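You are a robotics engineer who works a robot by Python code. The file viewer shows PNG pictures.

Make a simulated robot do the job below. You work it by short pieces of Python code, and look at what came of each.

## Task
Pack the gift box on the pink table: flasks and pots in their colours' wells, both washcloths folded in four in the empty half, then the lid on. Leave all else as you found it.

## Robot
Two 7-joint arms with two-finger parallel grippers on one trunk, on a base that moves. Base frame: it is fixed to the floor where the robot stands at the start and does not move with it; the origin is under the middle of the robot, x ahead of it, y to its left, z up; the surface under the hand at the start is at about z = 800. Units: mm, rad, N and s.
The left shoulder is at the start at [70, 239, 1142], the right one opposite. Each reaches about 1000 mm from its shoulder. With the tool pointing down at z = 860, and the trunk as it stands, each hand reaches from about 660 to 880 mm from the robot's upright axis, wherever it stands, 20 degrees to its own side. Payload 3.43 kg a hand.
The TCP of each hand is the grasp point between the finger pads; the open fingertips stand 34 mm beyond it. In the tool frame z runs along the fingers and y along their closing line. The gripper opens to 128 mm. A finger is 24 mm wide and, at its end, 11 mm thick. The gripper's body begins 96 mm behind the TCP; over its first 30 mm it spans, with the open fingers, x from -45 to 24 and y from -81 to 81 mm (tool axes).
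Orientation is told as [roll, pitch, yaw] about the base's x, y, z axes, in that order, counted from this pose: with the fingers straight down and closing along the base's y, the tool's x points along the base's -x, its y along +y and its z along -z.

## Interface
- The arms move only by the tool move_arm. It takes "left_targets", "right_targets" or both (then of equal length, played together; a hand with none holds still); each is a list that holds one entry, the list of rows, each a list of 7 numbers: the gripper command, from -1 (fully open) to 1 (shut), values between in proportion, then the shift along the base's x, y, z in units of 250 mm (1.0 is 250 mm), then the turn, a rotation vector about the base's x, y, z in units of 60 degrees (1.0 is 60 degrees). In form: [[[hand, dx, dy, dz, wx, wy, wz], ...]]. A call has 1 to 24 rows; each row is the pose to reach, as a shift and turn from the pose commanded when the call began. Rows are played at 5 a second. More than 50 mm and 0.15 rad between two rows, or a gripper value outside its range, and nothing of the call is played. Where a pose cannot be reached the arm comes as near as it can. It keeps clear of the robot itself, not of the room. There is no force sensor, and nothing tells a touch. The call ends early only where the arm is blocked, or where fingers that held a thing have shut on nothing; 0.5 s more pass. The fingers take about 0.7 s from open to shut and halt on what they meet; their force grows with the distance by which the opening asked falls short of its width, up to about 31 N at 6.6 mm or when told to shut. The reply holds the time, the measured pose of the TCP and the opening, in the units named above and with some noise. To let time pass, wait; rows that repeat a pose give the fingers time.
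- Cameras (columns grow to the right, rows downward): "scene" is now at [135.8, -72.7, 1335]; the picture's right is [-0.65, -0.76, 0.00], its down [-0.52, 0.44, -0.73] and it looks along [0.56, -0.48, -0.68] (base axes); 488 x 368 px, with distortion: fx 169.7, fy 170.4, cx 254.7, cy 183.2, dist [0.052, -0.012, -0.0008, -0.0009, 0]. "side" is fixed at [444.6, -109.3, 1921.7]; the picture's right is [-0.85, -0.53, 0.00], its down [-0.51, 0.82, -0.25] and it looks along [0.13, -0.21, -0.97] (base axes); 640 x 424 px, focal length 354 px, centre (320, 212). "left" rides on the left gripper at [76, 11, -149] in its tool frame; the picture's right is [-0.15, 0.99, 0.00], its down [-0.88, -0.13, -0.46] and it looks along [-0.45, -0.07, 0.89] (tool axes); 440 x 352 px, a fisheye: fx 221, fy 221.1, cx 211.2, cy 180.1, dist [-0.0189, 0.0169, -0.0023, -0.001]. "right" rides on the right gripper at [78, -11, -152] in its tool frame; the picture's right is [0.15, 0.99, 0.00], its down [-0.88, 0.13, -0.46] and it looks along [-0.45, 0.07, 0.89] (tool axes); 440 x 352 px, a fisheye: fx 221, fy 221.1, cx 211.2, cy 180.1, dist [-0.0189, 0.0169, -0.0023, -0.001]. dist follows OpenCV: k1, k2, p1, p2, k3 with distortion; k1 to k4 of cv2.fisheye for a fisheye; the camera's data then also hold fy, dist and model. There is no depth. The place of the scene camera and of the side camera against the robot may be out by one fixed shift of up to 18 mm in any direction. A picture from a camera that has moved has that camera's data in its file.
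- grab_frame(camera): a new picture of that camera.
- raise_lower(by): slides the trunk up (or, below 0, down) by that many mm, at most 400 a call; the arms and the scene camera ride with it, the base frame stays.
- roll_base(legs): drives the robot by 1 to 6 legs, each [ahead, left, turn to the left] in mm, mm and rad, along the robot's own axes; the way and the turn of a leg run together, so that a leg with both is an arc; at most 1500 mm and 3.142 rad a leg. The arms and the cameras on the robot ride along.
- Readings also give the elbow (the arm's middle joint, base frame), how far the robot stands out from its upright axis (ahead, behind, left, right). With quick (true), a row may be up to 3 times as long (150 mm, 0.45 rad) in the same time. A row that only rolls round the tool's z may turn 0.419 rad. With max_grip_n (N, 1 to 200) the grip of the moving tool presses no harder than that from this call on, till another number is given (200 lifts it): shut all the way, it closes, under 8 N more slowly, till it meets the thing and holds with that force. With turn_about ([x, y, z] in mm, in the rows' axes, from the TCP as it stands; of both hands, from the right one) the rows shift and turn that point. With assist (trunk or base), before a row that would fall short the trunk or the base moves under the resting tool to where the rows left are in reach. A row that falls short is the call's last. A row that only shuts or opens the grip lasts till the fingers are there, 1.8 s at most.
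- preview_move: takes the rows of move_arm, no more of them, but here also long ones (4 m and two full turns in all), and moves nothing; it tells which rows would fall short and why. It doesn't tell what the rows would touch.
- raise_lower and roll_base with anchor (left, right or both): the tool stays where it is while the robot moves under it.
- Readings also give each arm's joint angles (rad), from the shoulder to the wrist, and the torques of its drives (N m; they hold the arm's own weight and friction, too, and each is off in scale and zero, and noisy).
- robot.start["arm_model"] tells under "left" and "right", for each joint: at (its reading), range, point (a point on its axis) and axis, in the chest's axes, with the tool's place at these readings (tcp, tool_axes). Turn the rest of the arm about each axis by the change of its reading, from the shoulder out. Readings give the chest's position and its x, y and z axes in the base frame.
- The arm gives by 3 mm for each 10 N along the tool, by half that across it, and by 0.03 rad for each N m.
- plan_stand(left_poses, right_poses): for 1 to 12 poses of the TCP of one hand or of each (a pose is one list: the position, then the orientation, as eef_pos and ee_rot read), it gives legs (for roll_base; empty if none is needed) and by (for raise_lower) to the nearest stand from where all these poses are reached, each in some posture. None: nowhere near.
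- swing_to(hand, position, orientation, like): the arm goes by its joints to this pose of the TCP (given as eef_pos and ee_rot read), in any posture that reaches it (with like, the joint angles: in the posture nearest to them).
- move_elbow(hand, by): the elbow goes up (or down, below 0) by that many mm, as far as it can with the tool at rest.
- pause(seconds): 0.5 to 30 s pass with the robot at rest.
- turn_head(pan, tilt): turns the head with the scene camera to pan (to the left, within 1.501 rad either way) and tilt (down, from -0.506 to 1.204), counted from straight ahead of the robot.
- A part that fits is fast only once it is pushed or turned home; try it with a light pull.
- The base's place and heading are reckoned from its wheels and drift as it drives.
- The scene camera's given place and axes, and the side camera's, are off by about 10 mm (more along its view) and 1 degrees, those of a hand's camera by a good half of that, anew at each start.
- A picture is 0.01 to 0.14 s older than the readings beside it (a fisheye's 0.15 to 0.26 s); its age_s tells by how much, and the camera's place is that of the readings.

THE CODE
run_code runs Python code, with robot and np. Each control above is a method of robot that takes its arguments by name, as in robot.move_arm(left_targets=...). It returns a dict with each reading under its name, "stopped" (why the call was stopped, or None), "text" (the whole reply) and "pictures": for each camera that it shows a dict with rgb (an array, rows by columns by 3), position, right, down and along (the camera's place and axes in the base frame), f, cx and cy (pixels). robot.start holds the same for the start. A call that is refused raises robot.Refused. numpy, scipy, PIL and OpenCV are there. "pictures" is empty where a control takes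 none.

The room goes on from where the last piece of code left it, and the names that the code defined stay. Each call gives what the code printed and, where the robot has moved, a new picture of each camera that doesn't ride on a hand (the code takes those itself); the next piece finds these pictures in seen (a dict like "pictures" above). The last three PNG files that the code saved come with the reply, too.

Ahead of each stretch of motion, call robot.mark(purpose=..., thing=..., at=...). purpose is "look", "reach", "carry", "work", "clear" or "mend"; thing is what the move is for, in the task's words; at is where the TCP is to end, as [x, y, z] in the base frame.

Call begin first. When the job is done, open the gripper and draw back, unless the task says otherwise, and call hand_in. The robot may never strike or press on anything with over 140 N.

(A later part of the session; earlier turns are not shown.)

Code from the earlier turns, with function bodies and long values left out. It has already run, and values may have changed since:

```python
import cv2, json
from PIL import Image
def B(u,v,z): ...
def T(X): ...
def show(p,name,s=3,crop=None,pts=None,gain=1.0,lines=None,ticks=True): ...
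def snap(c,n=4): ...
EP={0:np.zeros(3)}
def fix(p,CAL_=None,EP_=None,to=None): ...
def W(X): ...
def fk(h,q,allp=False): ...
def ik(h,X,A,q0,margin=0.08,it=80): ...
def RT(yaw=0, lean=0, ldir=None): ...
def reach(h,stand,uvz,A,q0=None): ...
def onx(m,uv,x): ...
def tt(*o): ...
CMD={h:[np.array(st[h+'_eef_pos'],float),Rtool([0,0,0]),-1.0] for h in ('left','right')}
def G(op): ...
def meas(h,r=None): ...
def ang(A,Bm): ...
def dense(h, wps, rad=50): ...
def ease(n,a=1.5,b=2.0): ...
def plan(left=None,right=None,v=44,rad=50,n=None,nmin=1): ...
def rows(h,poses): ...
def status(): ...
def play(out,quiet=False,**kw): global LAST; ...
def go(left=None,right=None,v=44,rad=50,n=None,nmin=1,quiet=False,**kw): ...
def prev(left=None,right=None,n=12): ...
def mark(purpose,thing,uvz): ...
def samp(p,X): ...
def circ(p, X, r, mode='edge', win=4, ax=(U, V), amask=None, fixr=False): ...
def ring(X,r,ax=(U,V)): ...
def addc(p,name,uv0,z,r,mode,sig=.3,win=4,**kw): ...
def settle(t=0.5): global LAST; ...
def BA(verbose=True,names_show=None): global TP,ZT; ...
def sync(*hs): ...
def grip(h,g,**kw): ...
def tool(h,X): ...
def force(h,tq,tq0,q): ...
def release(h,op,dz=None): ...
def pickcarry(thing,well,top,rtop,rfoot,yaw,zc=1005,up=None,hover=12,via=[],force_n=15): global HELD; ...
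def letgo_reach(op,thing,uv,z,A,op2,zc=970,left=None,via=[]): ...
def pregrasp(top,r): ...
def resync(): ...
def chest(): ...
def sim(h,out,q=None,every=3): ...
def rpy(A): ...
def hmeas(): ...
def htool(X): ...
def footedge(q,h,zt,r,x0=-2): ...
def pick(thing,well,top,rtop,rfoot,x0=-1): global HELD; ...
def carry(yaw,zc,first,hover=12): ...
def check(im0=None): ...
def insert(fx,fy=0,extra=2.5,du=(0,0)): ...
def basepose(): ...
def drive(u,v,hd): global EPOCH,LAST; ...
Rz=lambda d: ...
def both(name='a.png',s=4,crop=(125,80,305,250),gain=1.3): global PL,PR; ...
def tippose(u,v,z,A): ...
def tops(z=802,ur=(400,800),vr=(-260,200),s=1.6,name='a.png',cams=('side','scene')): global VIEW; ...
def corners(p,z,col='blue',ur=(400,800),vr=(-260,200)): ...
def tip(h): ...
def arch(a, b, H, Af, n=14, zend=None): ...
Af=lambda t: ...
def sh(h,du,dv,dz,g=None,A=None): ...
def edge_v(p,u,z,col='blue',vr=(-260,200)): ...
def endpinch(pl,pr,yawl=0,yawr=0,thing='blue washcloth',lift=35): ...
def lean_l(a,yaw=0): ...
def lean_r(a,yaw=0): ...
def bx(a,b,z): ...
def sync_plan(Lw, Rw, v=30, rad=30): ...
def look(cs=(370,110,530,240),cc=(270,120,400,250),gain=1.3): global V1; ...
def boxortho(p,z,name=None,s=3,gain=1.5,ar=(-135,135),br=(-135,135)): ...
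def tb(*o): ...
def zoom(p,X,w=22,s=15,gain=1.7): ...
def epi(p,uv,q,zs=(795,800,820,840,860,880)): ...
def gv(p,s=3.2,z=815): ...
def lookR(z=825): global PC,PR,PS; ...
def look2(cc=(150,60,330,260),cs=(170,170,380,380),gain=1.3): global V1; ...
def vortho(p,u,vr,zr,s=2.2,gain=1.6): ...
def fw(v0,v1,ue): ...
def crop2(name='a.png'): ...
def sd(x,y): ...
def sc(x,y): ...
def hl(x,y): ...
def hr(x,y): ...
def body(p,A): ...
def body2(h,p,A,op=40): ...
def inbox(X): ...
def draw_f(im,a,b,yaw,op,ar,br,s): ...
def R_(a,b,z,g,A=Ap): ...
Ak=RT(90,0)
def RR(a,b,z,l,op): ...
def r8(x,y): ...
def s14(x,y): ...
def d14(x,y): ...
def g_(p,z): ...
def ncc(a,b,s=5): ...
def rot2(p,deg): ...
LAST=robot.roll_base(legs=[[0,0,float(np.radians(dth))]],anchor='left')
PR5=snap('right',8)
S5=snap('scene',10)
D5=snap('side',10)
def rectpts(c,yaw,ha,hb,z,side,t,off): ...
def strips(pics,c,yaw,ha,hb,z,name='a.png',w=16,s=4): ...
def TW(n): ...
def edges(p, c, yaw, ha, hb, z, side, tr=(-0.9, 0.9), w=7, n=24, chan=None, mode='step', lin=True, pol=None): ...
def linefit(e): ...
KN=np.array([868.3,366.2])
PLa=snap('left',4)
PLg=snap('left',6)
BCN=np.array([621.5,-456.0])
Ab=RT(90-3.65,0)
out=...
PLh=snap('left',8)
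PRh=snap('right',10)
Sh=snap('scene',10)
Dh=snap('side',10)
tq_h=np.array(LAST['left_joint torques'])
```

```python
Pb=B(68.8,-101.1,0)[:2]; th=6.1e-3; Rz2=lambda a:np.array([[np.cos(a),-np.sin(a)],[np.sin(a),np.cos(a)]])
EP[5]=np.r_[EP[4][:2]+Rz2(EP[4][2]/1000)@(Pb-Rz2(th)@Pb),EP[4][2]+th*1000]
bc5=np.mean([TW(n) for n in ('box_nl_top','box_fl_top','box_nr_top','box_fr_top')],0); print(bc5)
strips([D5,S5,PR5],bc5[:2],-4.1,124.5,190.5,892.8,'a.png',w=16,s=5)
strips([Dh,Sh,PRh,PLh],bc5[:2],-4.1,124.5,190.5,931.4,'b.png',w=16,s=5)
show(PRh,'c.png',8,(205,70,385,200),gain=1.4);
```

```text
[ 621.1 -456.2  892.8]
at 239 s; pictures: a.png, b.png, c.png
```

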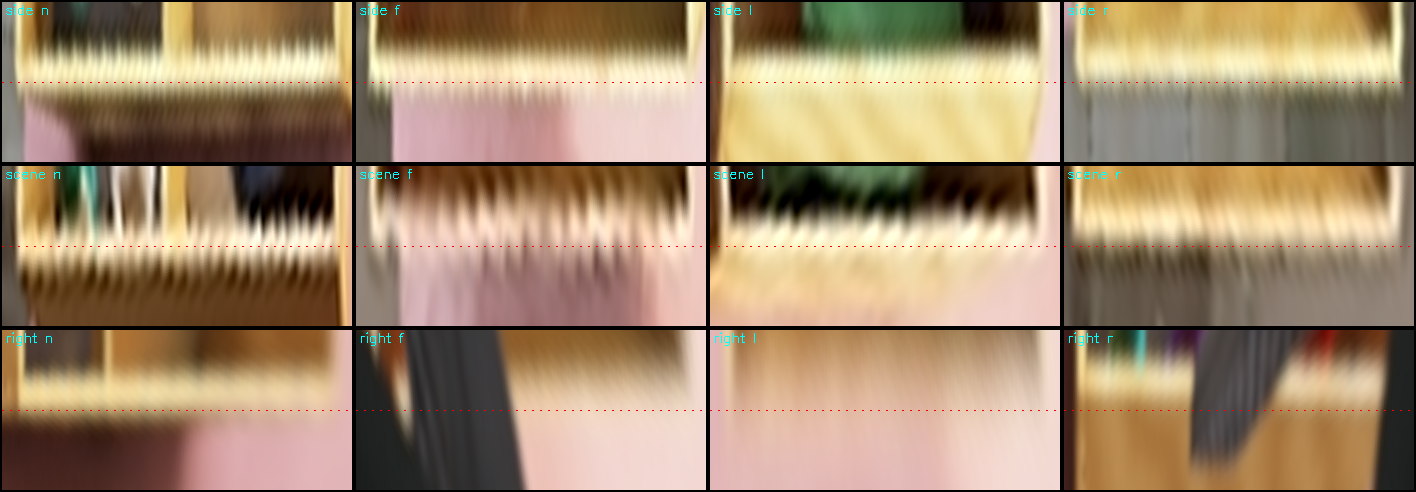

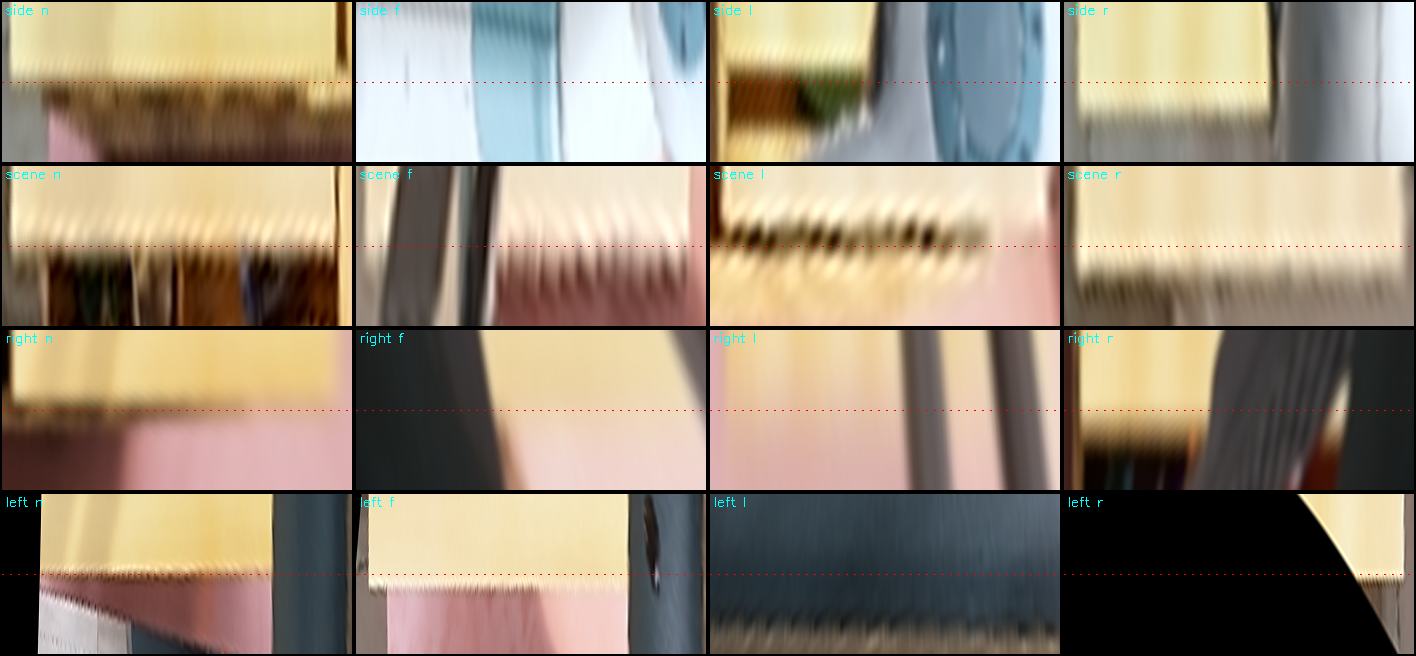

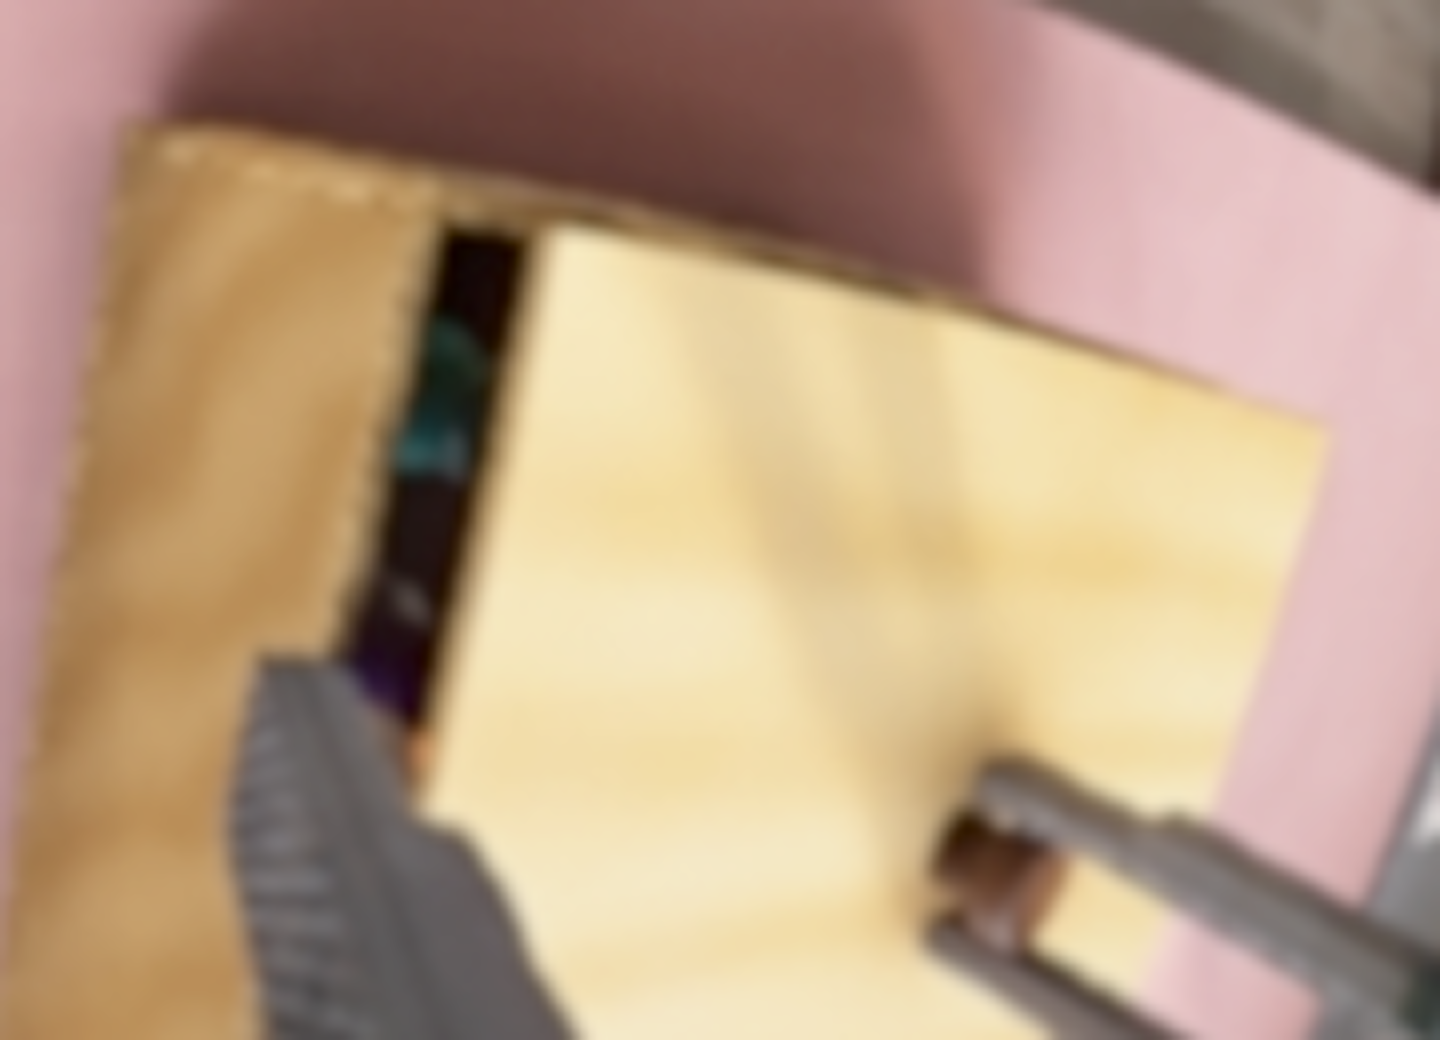

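```python
C0=bc5[:2]; Y0=-4.1; HA,HB=124.5,190.5
def E(p,z,side,tr,chan,c0=0,w=6,n=12):
    ha,hb=(HA+c0,HB) if side in 'nf' else (HA,HB+c0)
    e=edges(p,C0,Y0,ha,hb,z,side,tr,w=w,n=n,chan=chan); e[:,1]+=c0; return e
dn=(-1,-1,-1); up=(1,1,1); yel=(0,-1,0)
BOXE={('side','n','o'):E(D5,892.8,'n',(-.9,.9),dn,1),('side','n','i'):E(D5,892.8,'n',(-.9,.9),up,-5),
('side','f','i'):E(D5,892.8,'f',(-.9,.9),up,-5),('side','f','o'):E(D5,892.8,'f',(-.8,.3),yel,2),
('side','l','i'):E(D5,892.8,'l',(-.9,.9),up,-5),('side','r','o'):E(D5,892.8,'r',(-.9,.9),dn,1),
('scene','n','o'):E(S5,892.8,'n',(-.9,.9),dn,2),('scene','n','i'):E(S5,892.8,'n',(-.9,.9),up,-4),
('scene','f','i'):E(S5,892.8,'f',(-.9,.9),up,-8),('scene','f','o'):E(S5,892.8,'f',(-.7,.6),dn,-1),
('scene','l','i'):E(S5,892.8,'l',(-.9,.9),up,-6),('scene','r','o'):E(S5,892.8,'r',(-.9,.9),dn,-1),
('right','n','o'):E(PR5,892.8,'n',(-.9,.0),dn,2),('right','n','i'):E(PR5,892.8,'n',(-.9,.9),up,-5),
('right','r','o'):E(PR5,892.8,'r',(-.9,-.35),dn,-2,4),('right','r','i'):E(PR5,892.8,'r',(-.9,-.35),up,-9,4),
('right','f','i'):E(PR5,892.8,'f',(0,.85),up,-7)}
for k,e in BOXE.items(): print('box',k,linefit(e),round(np.median(e[:,1]),1))
ZL=931.4
LIDE={('side','n'):E(Dh,ZL,'n',(-.95,.75),dn,1),('side','l'):E(Dh,ZL,'l',(-.9,-.15),dn,-3),('side','r'):E(Dh,ZL,'r',(-.9,.15),dn,6),
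('scene','n'):E(Sh,ZL,'n',(-.95,.9),dn,1),('scene','f'):E(Sh,ZL,'f',(-.15,.9),dn,4),('scene','l'):E(Sh,ZL,'l',(-.9,.5),dn,-5,4),('scene','r'):E(Sh,ZL,'r',(-.9,.9),dn,5),
('right','n'):E(PRh,ZL,'n',(-.95,.4),dn,-1),('right','r'):E(PRh,ZL,'r',(-.92,-.25),dn,3,4),('right','l'):E(PRh,ZL,'l',(-.9,0),(0,-1,1),-5,12),('right','f'):E(PRh,ZL,'f',(0,.9),(0,-1,1),2,7),
('left','n'):E(PLh,ZL,'n',(-.8,.55),yel,0,4),('left','f'):E(PLh,ZL,'f',(-.95,.55),yel,3,4)}
for k,e in LIDE.items(): print('lid',k,linefit(e),round(np.median(e[:,1]),1))
```

```text
box ('side', 'n', 'o') (array([ 0.6, -0.5]), 0.05) 0.7
box ('side', 'n', 'i') (array([-5.5, -0.7]), 0.07) -5.4
box ('side', 'f', 'i') (array([-4.9,  0.6]), 0.04) -4.9
box ('side', 'f', 'o') (array([1.2, 0.3]), 0.09) 1.2
box ('side', 'l', 'i') (array([-5. , -0.3]), 0.1) -4.8
box ('side', 'r', 'o') (array([-0.5,  0.2]), 0.03) -0.6
box ('scene', 'n', 'o') (array([ 2.2, -0.6]), 0.27) 2.2
box ('scene', 'n', 'i') (array([-3.4, -0.4]), 0.18) -3.4
box ('scene', 'f', 'i') (array([-7.3,  0.2]), 0.43) -7.2
box ('scene', 'f', 'o') (array([ 0.7, -1.9]), 0.41) 0.5
box ('scene', 'l', 'i') (array([-4.6, -0.3]), 0.22) -4.6
box ('scene', 'r', 'o') (array([-1.3,  0.9]), 0.07) -1.3
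box ('right', 'n', 'o') (array([-0.3,  0.1]), 0.04) -0.3
box ('right', 'n', 'i') (array([-6.7, -0.4]), 0.04) -6.6
box ('right', 'r', 'o') (array([-2.6,  0.9]), 0.05) -3.2
box ('right', 'r', 'i') (array([-8.9,  0.7]), 0.07) -9.4
box ('right', 'f', 'i') (array([-5.8, -0.3]), 0.09) -6.0
lid ('side', 'n') (array([-0.8,  0.4]), 0.07) -0.8
lid ('side', 'l') (array([-3.1,  0.6]), 0.08) -3.4
lid ('side', 'r') (array([ 5.2, -0.3]), 0.08) 5.4
lid ('scene', 'n') (array([-0.4,  0.1]), 0.16) -0.4
lid ('scene', 'f') (array([0.8, 0.4]), 0.35) 1.0
lid ('scene', 'l') (array([-4.8, -0.1]), 0.2) -4.8
lid ('scene', 'r') (array([4.1, 0.1]), 0.18) 4.1
lid ('right', 'n') (array([-2.6, -0.3]), 0.17) -2.5
lid ('right', 'r') (array([2.7, 0.6]), 0.11) 2.3
lid ('right', 'l') (array([-3.6, -0.5]), 0.24) -3.4
lid ('right', 'f') (array([ 2.4, -0.9]), 0.21) 1.9
lid ('left', 'n') (array([-0.7, -0.3]), 0.1) -0.6
lid ('left', 'f') (array([2.7, 0.4]), 0.11) 2.5
at 239 s; pictures: none, as the robot has not moved
```

```python
LC=BCN+np.array([-1.3,5.4]); Ab=RT(90-3.82,0)
def LR(z,c=None,g=1.0,A=None): c=LC if c is None else c; return (B(c[0],c[1],z),Ab if A is None else A,g)
rows_=[LR(968,(BCN+LC)/2),LR(961),LR(955),LR(951),LR(947),LR(944),LR(941),LR(941)]
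mark('carry','lid',T(rows_[-1][0])); play({'left':rows_})
print('force',force('left',LAST['left_joint torques'],tq_h,np.array(LAST['left_joint angles'])))
PLs=snap('left',6); PRs=snap('right',10); Ss=snap('scene',10); Ds=snap('side',10)
strips([Ds,Ss,PRs,PLs],C0,Y0,HA,HB,ZL-974.3+T(meas('left')[0])[2],'b.png',w=16,s=5)
show(PRs,'c.png',8,(205,70,385,200),gain=1.4);
```

```text
left uvz [ 620.8 -451.2  941.3] err [ 0.6 -0.6  0.3] rot err 0.007 open 31.2 q [1.461, 0.012, -1.679, 1.206, -1.641, 1.429, 0.003] tq [32.99, -4.21, 11.57, 0.08, 0.21, -0.15, -0.36]
right uvz [ 539.6 -754.4  990.9] err [-0.4 -1.9 -1. ] rot err 0.002 open 39.4 q [1.326, 0.737, -1.25, 0.853, 1.84, -1.695, -0.234] tq [25.43, 3.6, 8.42, 3.52, 0.52, -0.38, 0.0]
clock 240.8 chest [4.4, -126.0, 1281.2] stopped None
force [-3.8  5.8  3.6]
at 241 s; pictures: scene, side, b.png, c.png
```

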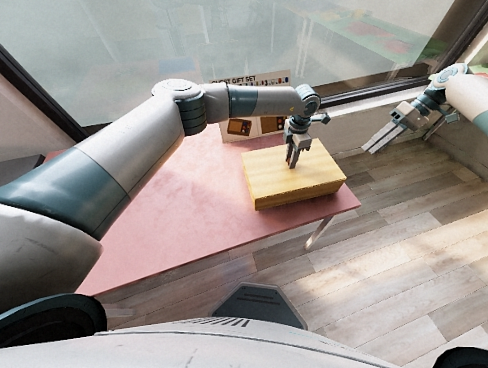

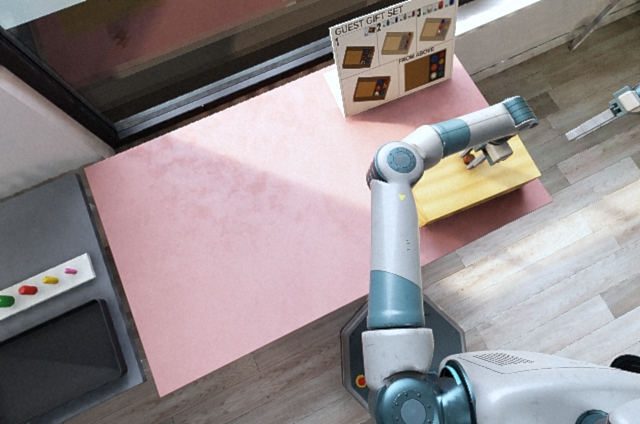

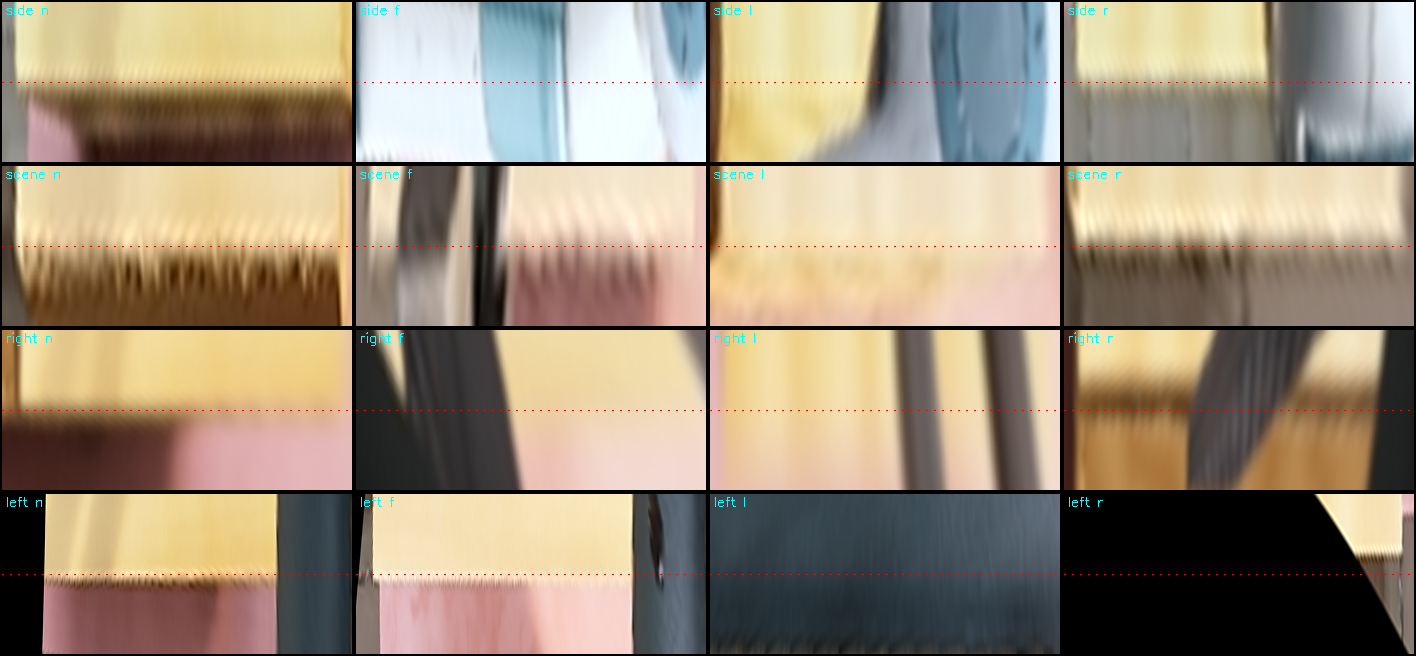

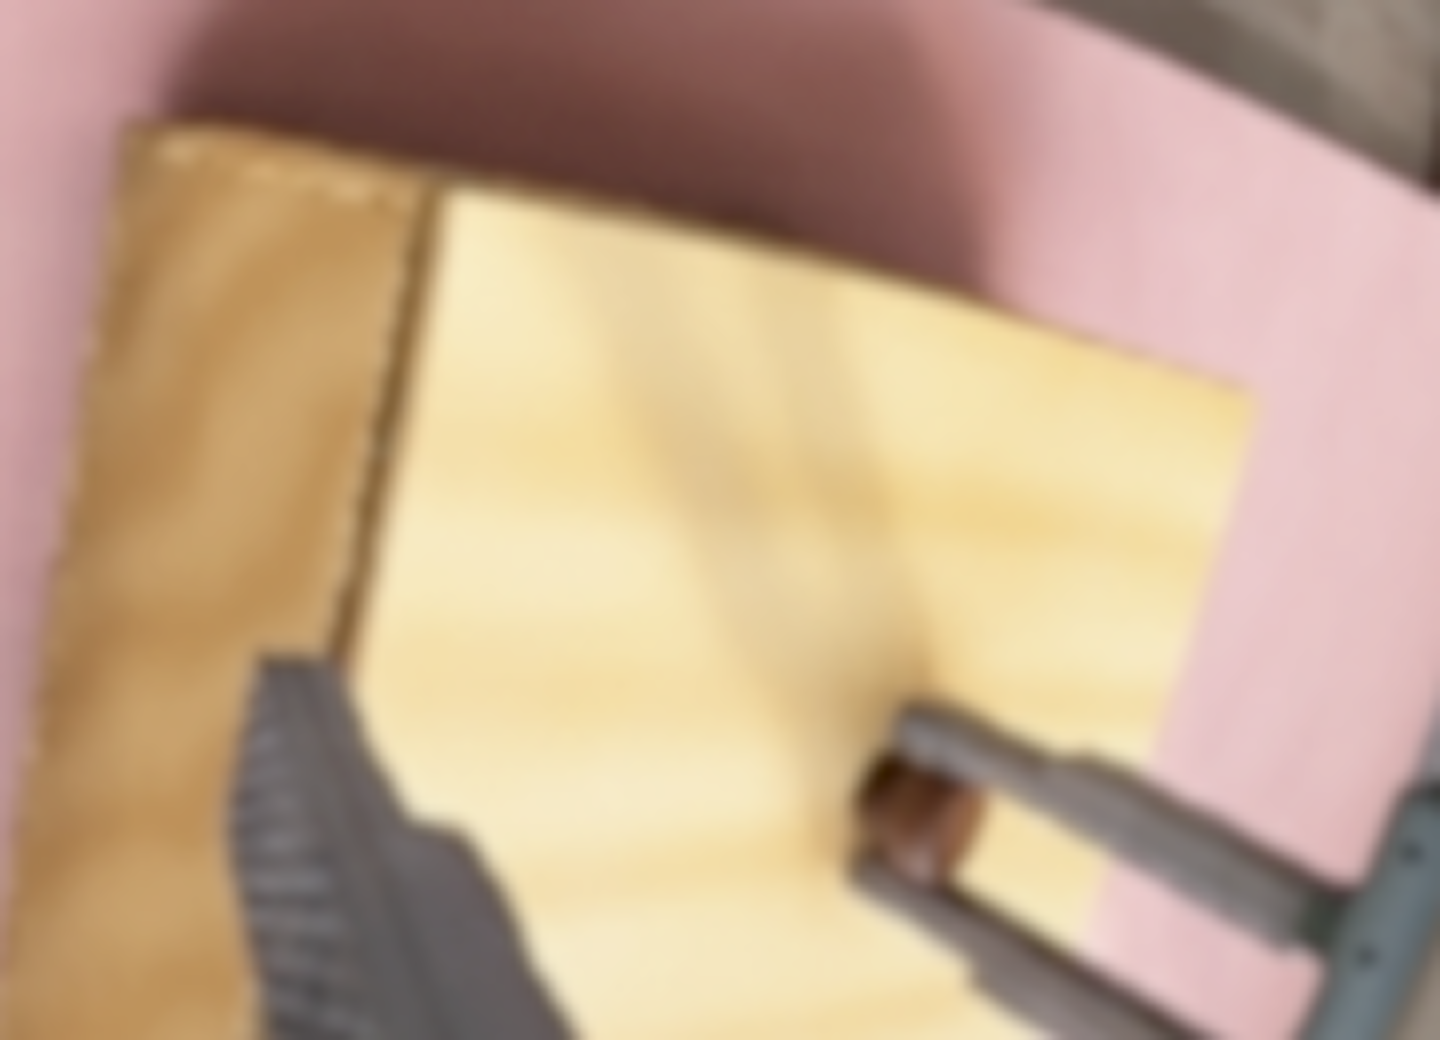

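```python
tq_s=np.array(LAST['left_joint torques'])
rows_=[LR(938),LR(935),LR(932),LR(932)]
mark('work','lid',(LC[0],LC[1],940)); play({'left':rows_})
print('force',force('left',LAST['left_joint torques'],tq_h,np.array(LAST['left_joint angles'])))
PLp=snap('left',6); PRp=snap('right',10); Sp=snap('scene',10); Dp=snap('side',10)
Image.fromarray(np.hstack([show(PRs,None,12,(230,80,290,160),gain=1.4),show(PRp,None,12,(230,80,290,160),gain=1.4)])).save('a.png')
Image.fromarray(np.hstack([show(PLs,None,8,(175,135,265,215),gain=1.2),show(PLp,None,8,(175,135,265,215),gain=1.2)])).save('b.png')
for nm,(d,s_,r_) in (('set',(Ds,Ss,PRs)),('pressed',(Dp,Sp,PRp))):
    print(nm,[linefit(e)[0].tolist() for e in (E(d,898.4,'n',(-.95,.75),dn,1),E(d,898.4,'r',(-.9,.15),dn,0),E(s_,898.4,'n',(-.95,.9),dn,2),E(s_,898.4,'f',(-.15,.7),dn,1),E(s_,898.4,'r',(-.9,.9),dn,-1),E(r_,898.4,'n',(-.95,0),dn,0),E(r_,898.4,'r',(-.92,-.35),dn,-4,4))])
```

```text
left uvz [ 620.1 -451.2  938.6] err [-0.1 -0.6  6.6] rot err 0.003 open 31.2 q [1.454, 0.012, -1.681, 1.201, -1.644, 1.422, -0.003] tq [25.25, -2.59, 7.03, -0.13, 0.04, -0.19, -0.34]
right uvz [ 538.7 -754.   991.7] err [-1.3 -1.5 -0.2] rot err 0.003 open 39.4 q [1.326, 0.735, -1.251, 0.85, 1.84, -1.695, -0.237] tq [25.21, 2.79, 7.86, 3.07, 0.42, -0.36, -0.06]
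clock 241.6 chest [3.5, -124.4, 1281.5] stopped None
force [-3.   3.8 16.3]
set [[0.47, 0.29], [-0.64, -0.19], [0.78, -0.15], [-0.29, 1.3], [-1.74, 0.06], [-0.41, 0.84], [-6.3, 0.07]]
pressed [[1.42, -0.46], [-2.06, 0.22], [3.02, -0.71], [-3.24, 0.07], [-3.28, 0.48], [0.77, -0.2], [-3.66, 0.49]]
at 242 s; pictures: scene, side, a.png, b.png
```

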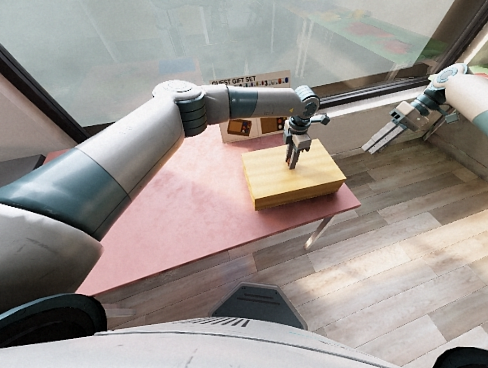

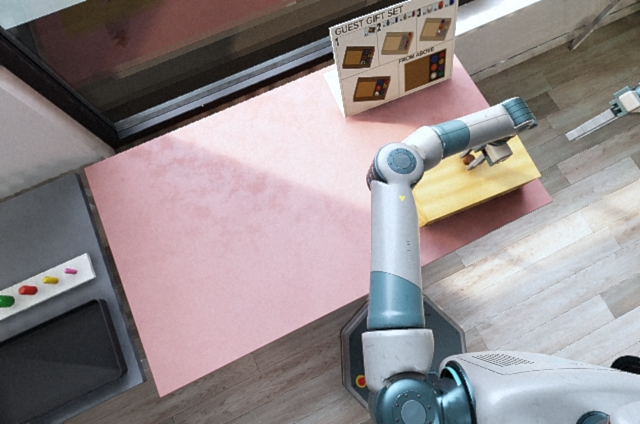

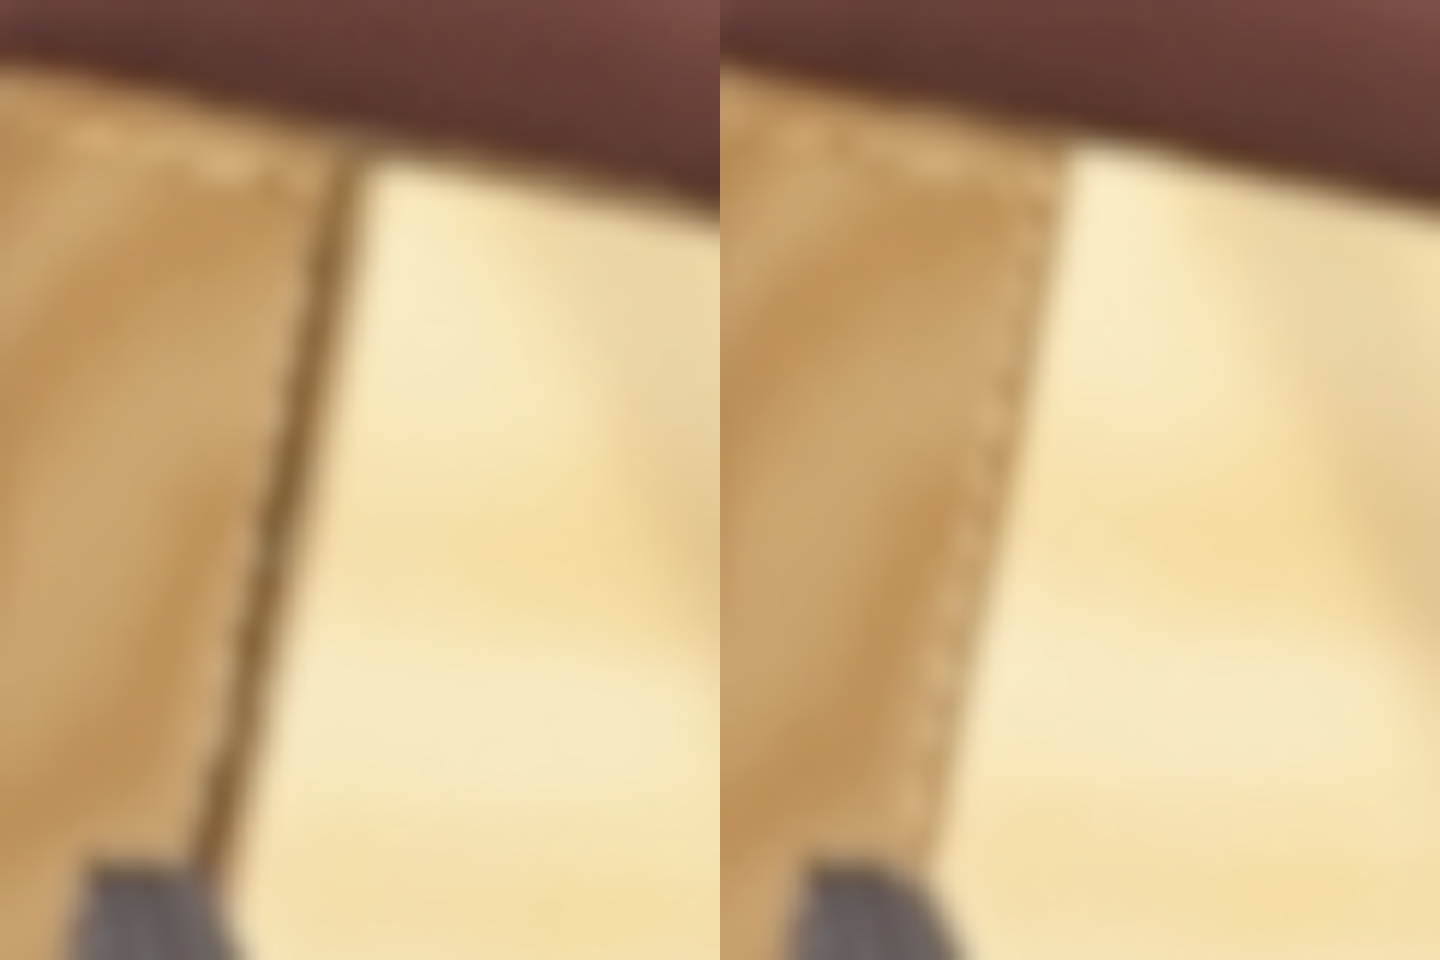

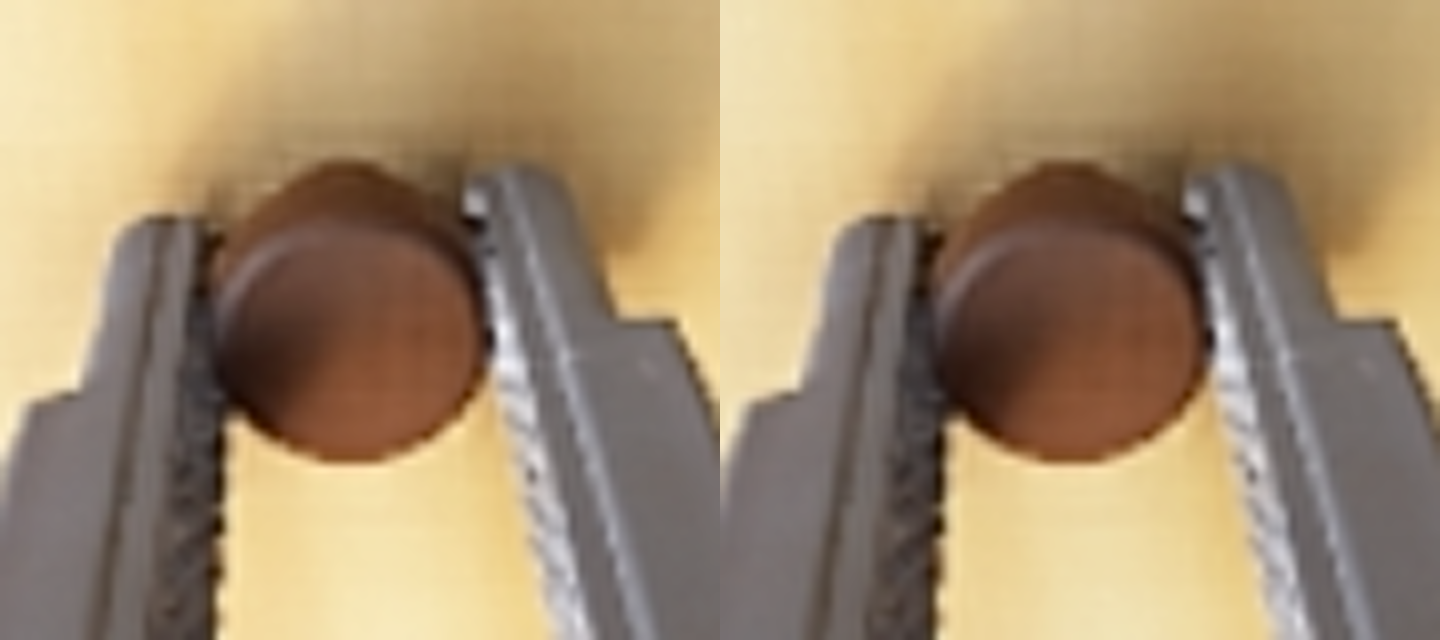

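```python
mark('work','lid',(LC[0],LC[1],938)); play({'left':[LR(928),LR(924),LR(923.5)]})
print('force',force('left',LAST['left_joint torques'],tq_h,np.array(LAST['left_joint angles'])))
zp=T(meas('left')[0])[2]
PLq=snap('left',6); PRq=snap('right',10); Sq=snap('scene',10); Dq=snap('side',10)
for nm,(d,s_,r_) in (('pressed',(Dp,Sp,PRp)),('firm',(Dq,Sq,PRq))):
    print(nm,[linefit(e)[0].tolist() for e in (E(d,895.8,'n',(-.95,.75),dn,1),E(d,895.8,'r',(-.9,.15),dn,0),E(s_,895.8,'n',(-.95,.9),dn,2),E(s_,895.8,'f',(-.15,.7),dn,1),E(s_,895.8,'r',(-.9,.9),dn,-1),E(r_,895.8,'n',(-.95,0),dn,0),E(r_,895.8,'r',(-.92,-.35),dn,-4,4))])
Image.fromarray(np.hstack([show(PRp,None,12,(230,80,290,160),gain=1.4),show(PRq,None,12,(230,80,290,160),gain=1.4)])).save('a.png')
Image.fromarray(np.hstack([show(PLp,None,8,(175,135,265,215),gain=1.2),show(PLq,None,8,(175,135,265,215),gain=1.2)])).save('b.png')
```

```text
clock: 242.7
left_eef_pos: [284.2, -712.3, 937.1]
left_ee_rot: [-0.003, 0.005, 0.948]
left_opening: 31.2
left_joint angles: [1.45, 0.009, -1.681, 1.194, -1.648, 1.417, -0.005]
left_joint torques: [17.68, -3.7, 3.44, -1.49, -0.47, -0.71, -0.22]
left_elbow: [450.0, -418.0, 1227.0]
right_eef_pos: [54.1, -924.4, 991.6]
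right_ee_rot: [0.524, 0.0, -0.639]
right_opening: 39.4
right_joint angles: [1.326, 0.73, -1.251, 0.838, 1.838, -1.696, -0.243]
right_joint torques: [26.1, 2.84, 7.98, 3.53, 0.5, -0.4, -0.03]
right_elbow: [-197.0, -730.0, 1209.0]
left joints allow a turn about the tool's z of: [2.967, -2.967]
trunk travel left (down, up): [-764.0, 176.0]
robot x, y, heading: [4.3, -122.1, -0.989]
stands out: [790.0, 300.0, 300.0, 590.0]
chest position: [3.0, -122.3, 1281.3]
chest axes: [[0.5474, -0.8369, -0.0023], [0.8369, 0.5474, 0.0013], [0.0002, -0.0026, 1.0]]
head pan, tilt: [0.101, 0.949]
left uvz [ 620.1 -451.3  937.1] err [-0.1 -0.7 13.6] rot err 0.008 open 31.2 q [1.45, 0.009, -1.681, 1.194, -1.648, 1.417, -0.005] tq [17.68, -3.7, 3.44, -1.49, -0.47, -0.71, -0.22]
right uvz [ 538.4 -753.4  991.6] err [-1.6 -0.9 -0.3] rot err 0.003 open 39.4 q [1.326, 0.73, -1.251, 0.838, 1.838, -1.696, -0.243] tq [26.1, 2.84, 7.98, 3.53, 0.5, -0.4, -0.03]
clock 242.7 chest [3.0, -122.3, 1281.3] stopped None
Traceback (most recent call last):
  File "code118", line 1, in <module>
    mark('work','lid',(LC[0],LC[1],938)); play({'left':[LR(928),LR(924),LR(923.5)]})
                                          ~~~~^^^^^^^^^^^^^^^^^^^^^^^^^^^^^^^^^^^^^^
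  File "code10", line 54, in play
    print(r['text']); status(); raise RuntimeError('move ended off its aim')
                                ^^^^^^^^^^^^^^^^^^^^^^^^^^^^^^^^^^^^^^^^^^^^
RuntimeError: move ended off its aim
at 243 s; pictures: scene, side
```

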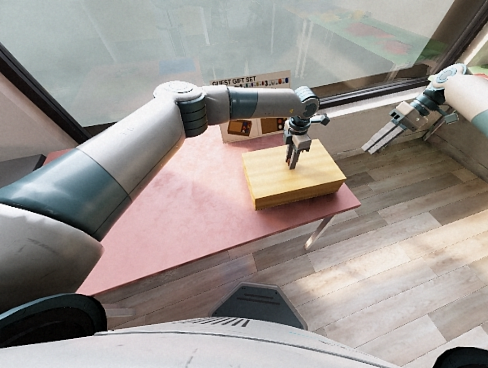

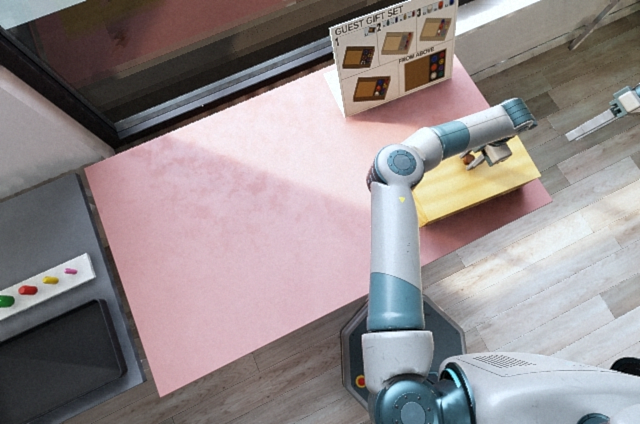

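```python
print('force',force('left',LAST['left_joint torques'],tq_h,np.array(LAST['left_joint angles'])))
PLq=snap('left',6); PRq=snap('right',10); Sq=snap('scene',10); Dq=snap('side',10)
def lidrep(nm,d,s_,r_): print(nm,[linefit(e)[0].tolist() for e in (E(d,895.8,'n',(-.95,.75),dn,1),E(d,895.8,'r',(-.9,.15),dn,0),E(s_,895.8,'n',(-.95,.9),dn,2),E(s_,895.8,'f',(-.15,.7),dn,1),E(s_,895.8,'r',(-.9,.9),dn,-1),E(r_,895.8,'n',(-.95,0),dn,0),E(r_,895.8,'r',(-.92,-.35),dn,-4,4))])
lidrep('pressed',Dp,Sp,PRp); lidrep('firm',Dq,Sq,PRq)
Image.fromarray(np.hstack([show(PRp,None,12,(230,80,290,160),gain=1.4),show(PRq,None,12,(230,80,290,160),gain=1.4)])).save('a.png')
Image.fromarray(np.hstack([show(PLp,None,8,(175,135,265,215),gain=1.2),show(PLq,None,8,(175,135,265,215),gain=1.2)])).save('b.png')
```

```text
force [-9.1  9.8 32.9]
pressed [[1.17, -0.48], [-0.1, 0.21], [1.52, -0.68], [-1.05, -0.65], [-1.16, 0.53], [0.7, -0.19], [-6.01, 0.44]]
firm [[1.18, -0.46], [-0.12, 0.16], [1.44, -0.77], [-1.38, -0.2], [-1.05, 0.42], [0.27, -0.19], [-5.8, 0.09]]
at 243 s; pictures: a.png, b.png
```

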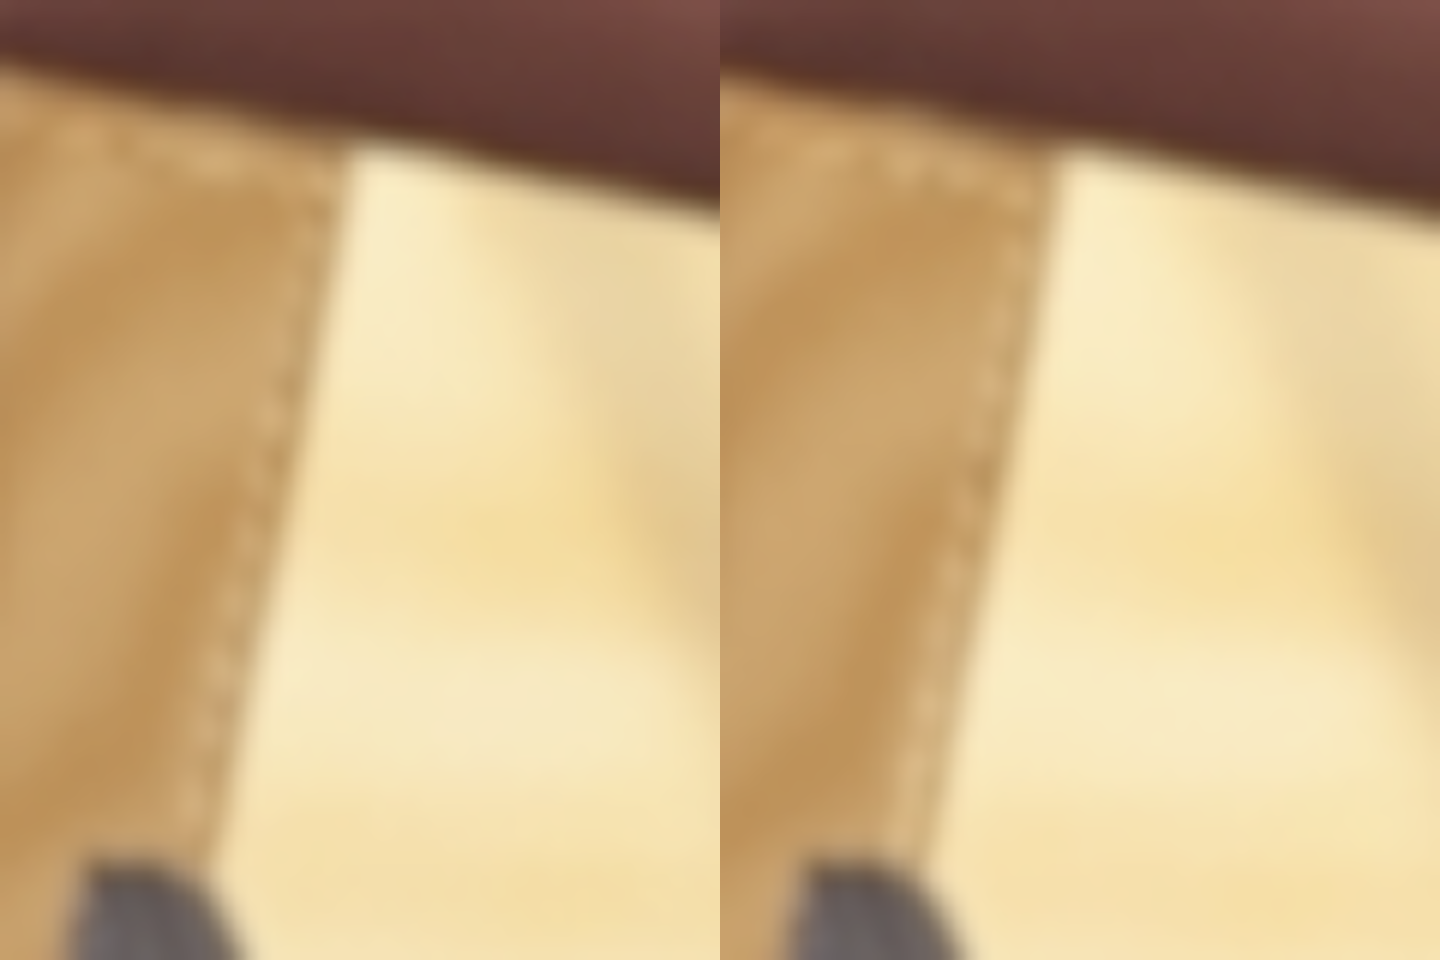

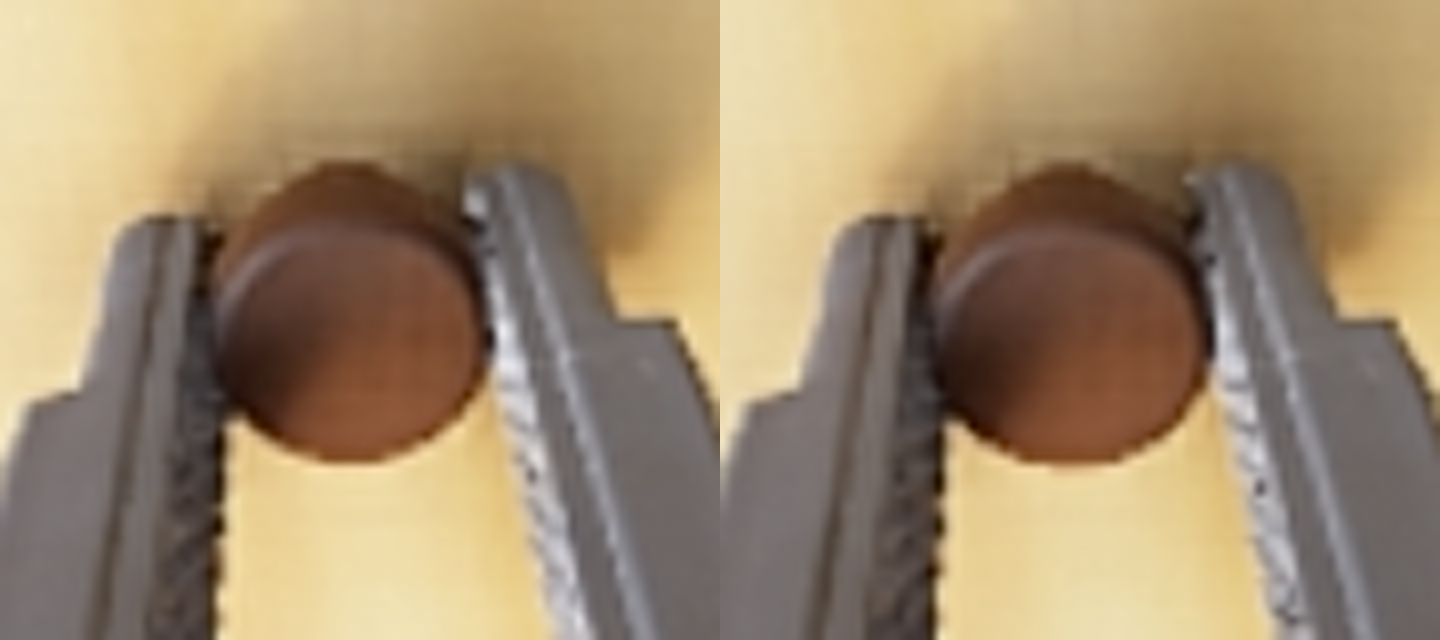

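```python
def raw(ps):
    global LAST
    LAST=robot.move_arm(left_targets=[rows('left',ps)]); CMD['left']=list(ps[-1]); status()
    print('force',force('left',LAST['left_joint torques'],tq_h,np.array(LAST['left_joint angles'])))
mark('work','lid',(LC[0],LC[1],940))
raw([LR(920),LR(918.5),LR(918.5),LR(928),LR(937),LR(941),LR(943),LR(943)])
PRu=snap('right',10); Su=snap('scene',10); Du=snap('side',10)
lidrep('firm',Dq,Sq,PRq); lidrep('pull',Du,Su,PRu)
Image.fromarray(np.hstack([show(PRq,None,12,(230,80,290,160),gain=1.4),show(PRu,None,12,(230,80,290,160),gain=1.4)])).save('a.png')
```

```text
left uvz [ 620.6 -451.3  942.9] err [ 0.4 -0.7 -0.1] rot err 0.006 open 31.2 q [1.463, 0.012, -1.677, 1.21, -1.641, 1.431, 0.005] tq [33.02, -4.75, 12.24, 0.89, 0.38, -0.11, -0.34]
right uvz [ 539.7 -754.6  991.2] err [-0.2 -2.  -0.7] rot err 0.002 open 39.4 q [1.326, 0.737, -1.25, 0.853, 1.84, -1.696, -0.234] tq [24.95, 3.12, 8.21, 3.24, 0.51, -0.37, 0.0]
clock 244.5 chest [4.4, -126.1, 1281.1] stopped None
force [-1.9  5.9  2.2]
firm [[1.18, -0.46], [-0.12, 0.16], [1.44, -0.77], [-1.38, -0.2], [-1.05, 0.42], [0.27, -0.19], [-5.8, 0.09]]
pull [[0.08, -0.57], [4.78, 0.24], [-2.96, -0.51], [5.81, 0.59], [3.82, 0.13], [-0.36, -0.42], [-7.68, 0.13]]
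at 245 s; pictures: scene, side, a.png
```

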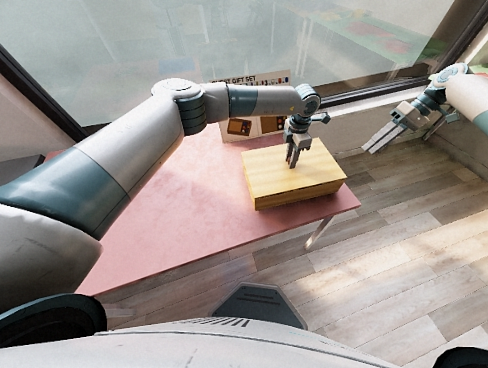

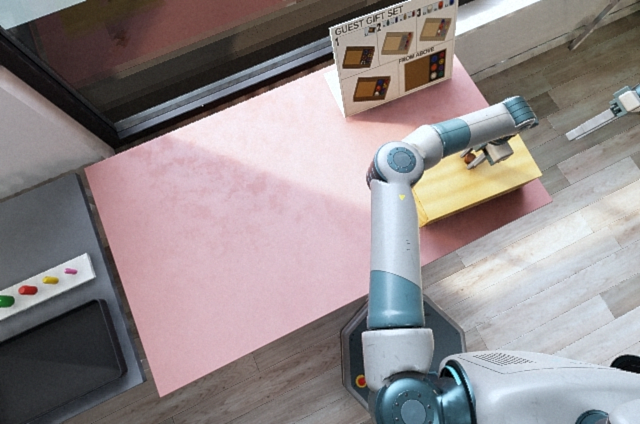

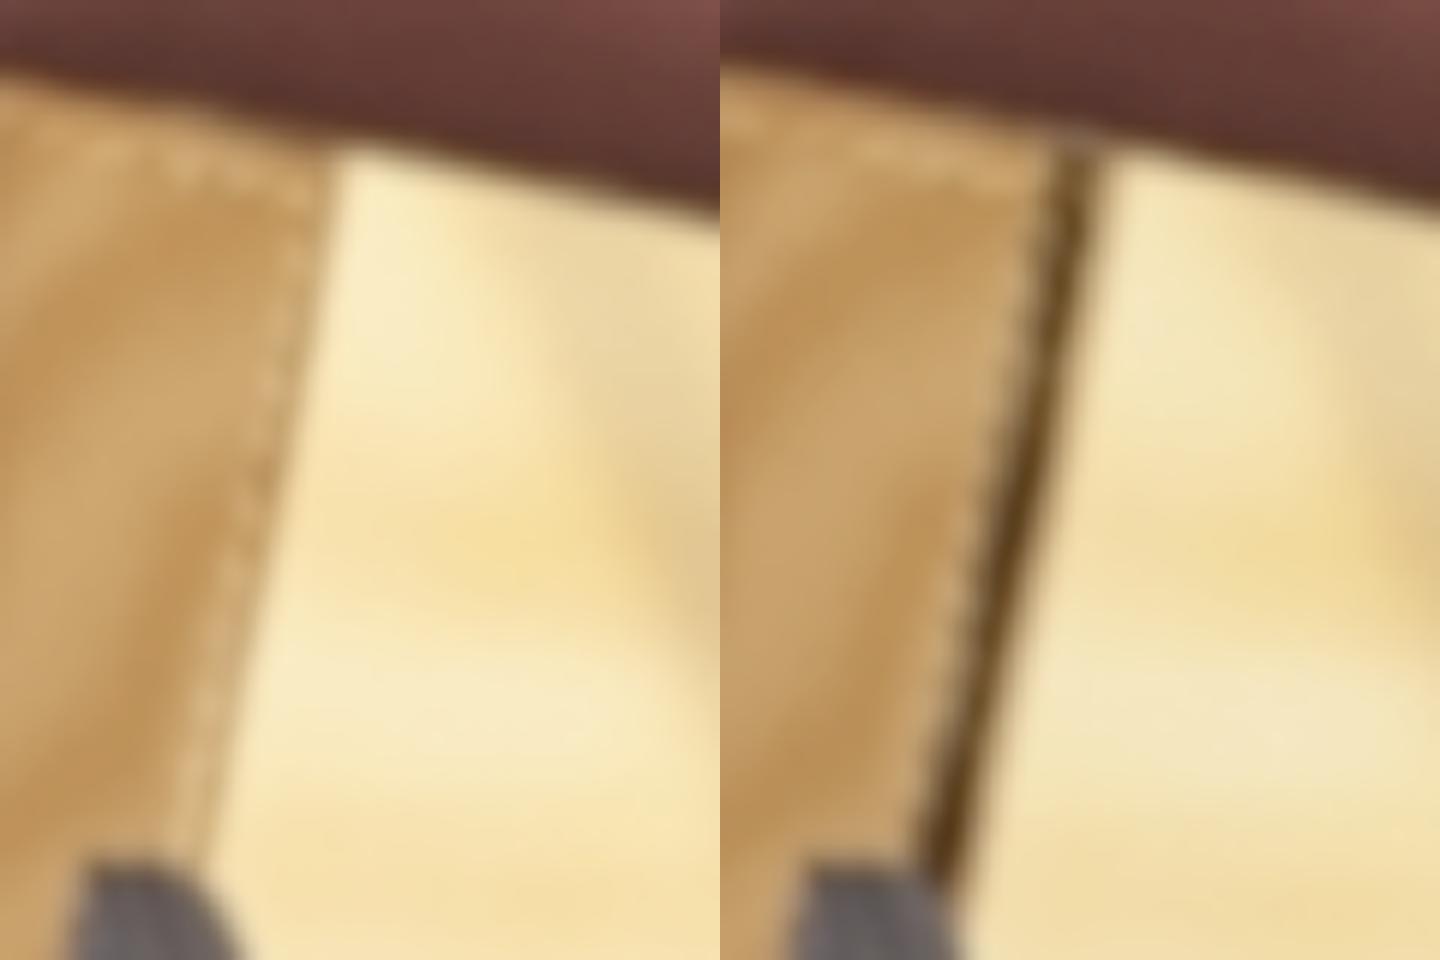

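```python
PLu=snap('left',8)
def inhand(p):
    q=fix(p); pt,A=None,None
    return q
# lid edges in the left hand's picture, all reckoned with one and the same camera pose
for nm,p in (('set',PLs),('pressed',PLp),('firm',PLq),('pull',PLu)):
    q=dict(PLs,rgb=p['rgb'])
    print(nm,[linefit(e)[0].tolist() for e in (E(q,898.4,'n',(-.8,.55),yel,1,4),E(q,898.4,'f',(-.95,.55),yel,1,4),E(q,898.4,'r',(.62,.92),yel,-3,5,6))], round(np.median(E(q,898.4,'r',(.62,.92),yel,-3,5,6)[:,1]),1))
# the box's foot in the fixed side camera
for nm,p in (('open',D5),('set',Ds),('firm',Dq),('pull',Du)):
    e=edges(p,C0,Y0,HA,HB,795.2,'n',(-.6,.9),w=6,n=12,chan=(0,-1,0)); print(nm,linefit(e))
Image.fromarray(np.vstack([np.hstack([show(p,None,12,(405,195,445,235),gain=1.3) for p in (Ds,Dq,Du)]),np.hstack([show(p,None,12,(515,150,555,190),gain=1.3) for p in (Ds,Dq,Du)])])).save('a.png')
```

```text
set [[0.64, -0.27], [1.46, 0.55], [-6.53, 2.69]] -4.3
pressed [[0.8, -0.53], [1.43, 1.23], [-6.14, 2.31]] -4.2
firm [[1.67, -0.21], [1.56, 2.3], [-6.8, 2.69]] -4.6
pull [[3.04, -1.01], [3.9, 1.59], [-23.55, 25.19]] -2.5
open (array([-5.7,  0. ]), 0.04)
set (array([-5.7,  0.1]), 0.04)
firm (array([-5.7,  0. ]), 0.04)
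pull (array([-5.8, -0. ]), 0.04)
at 245 s; pictures: a.png
```

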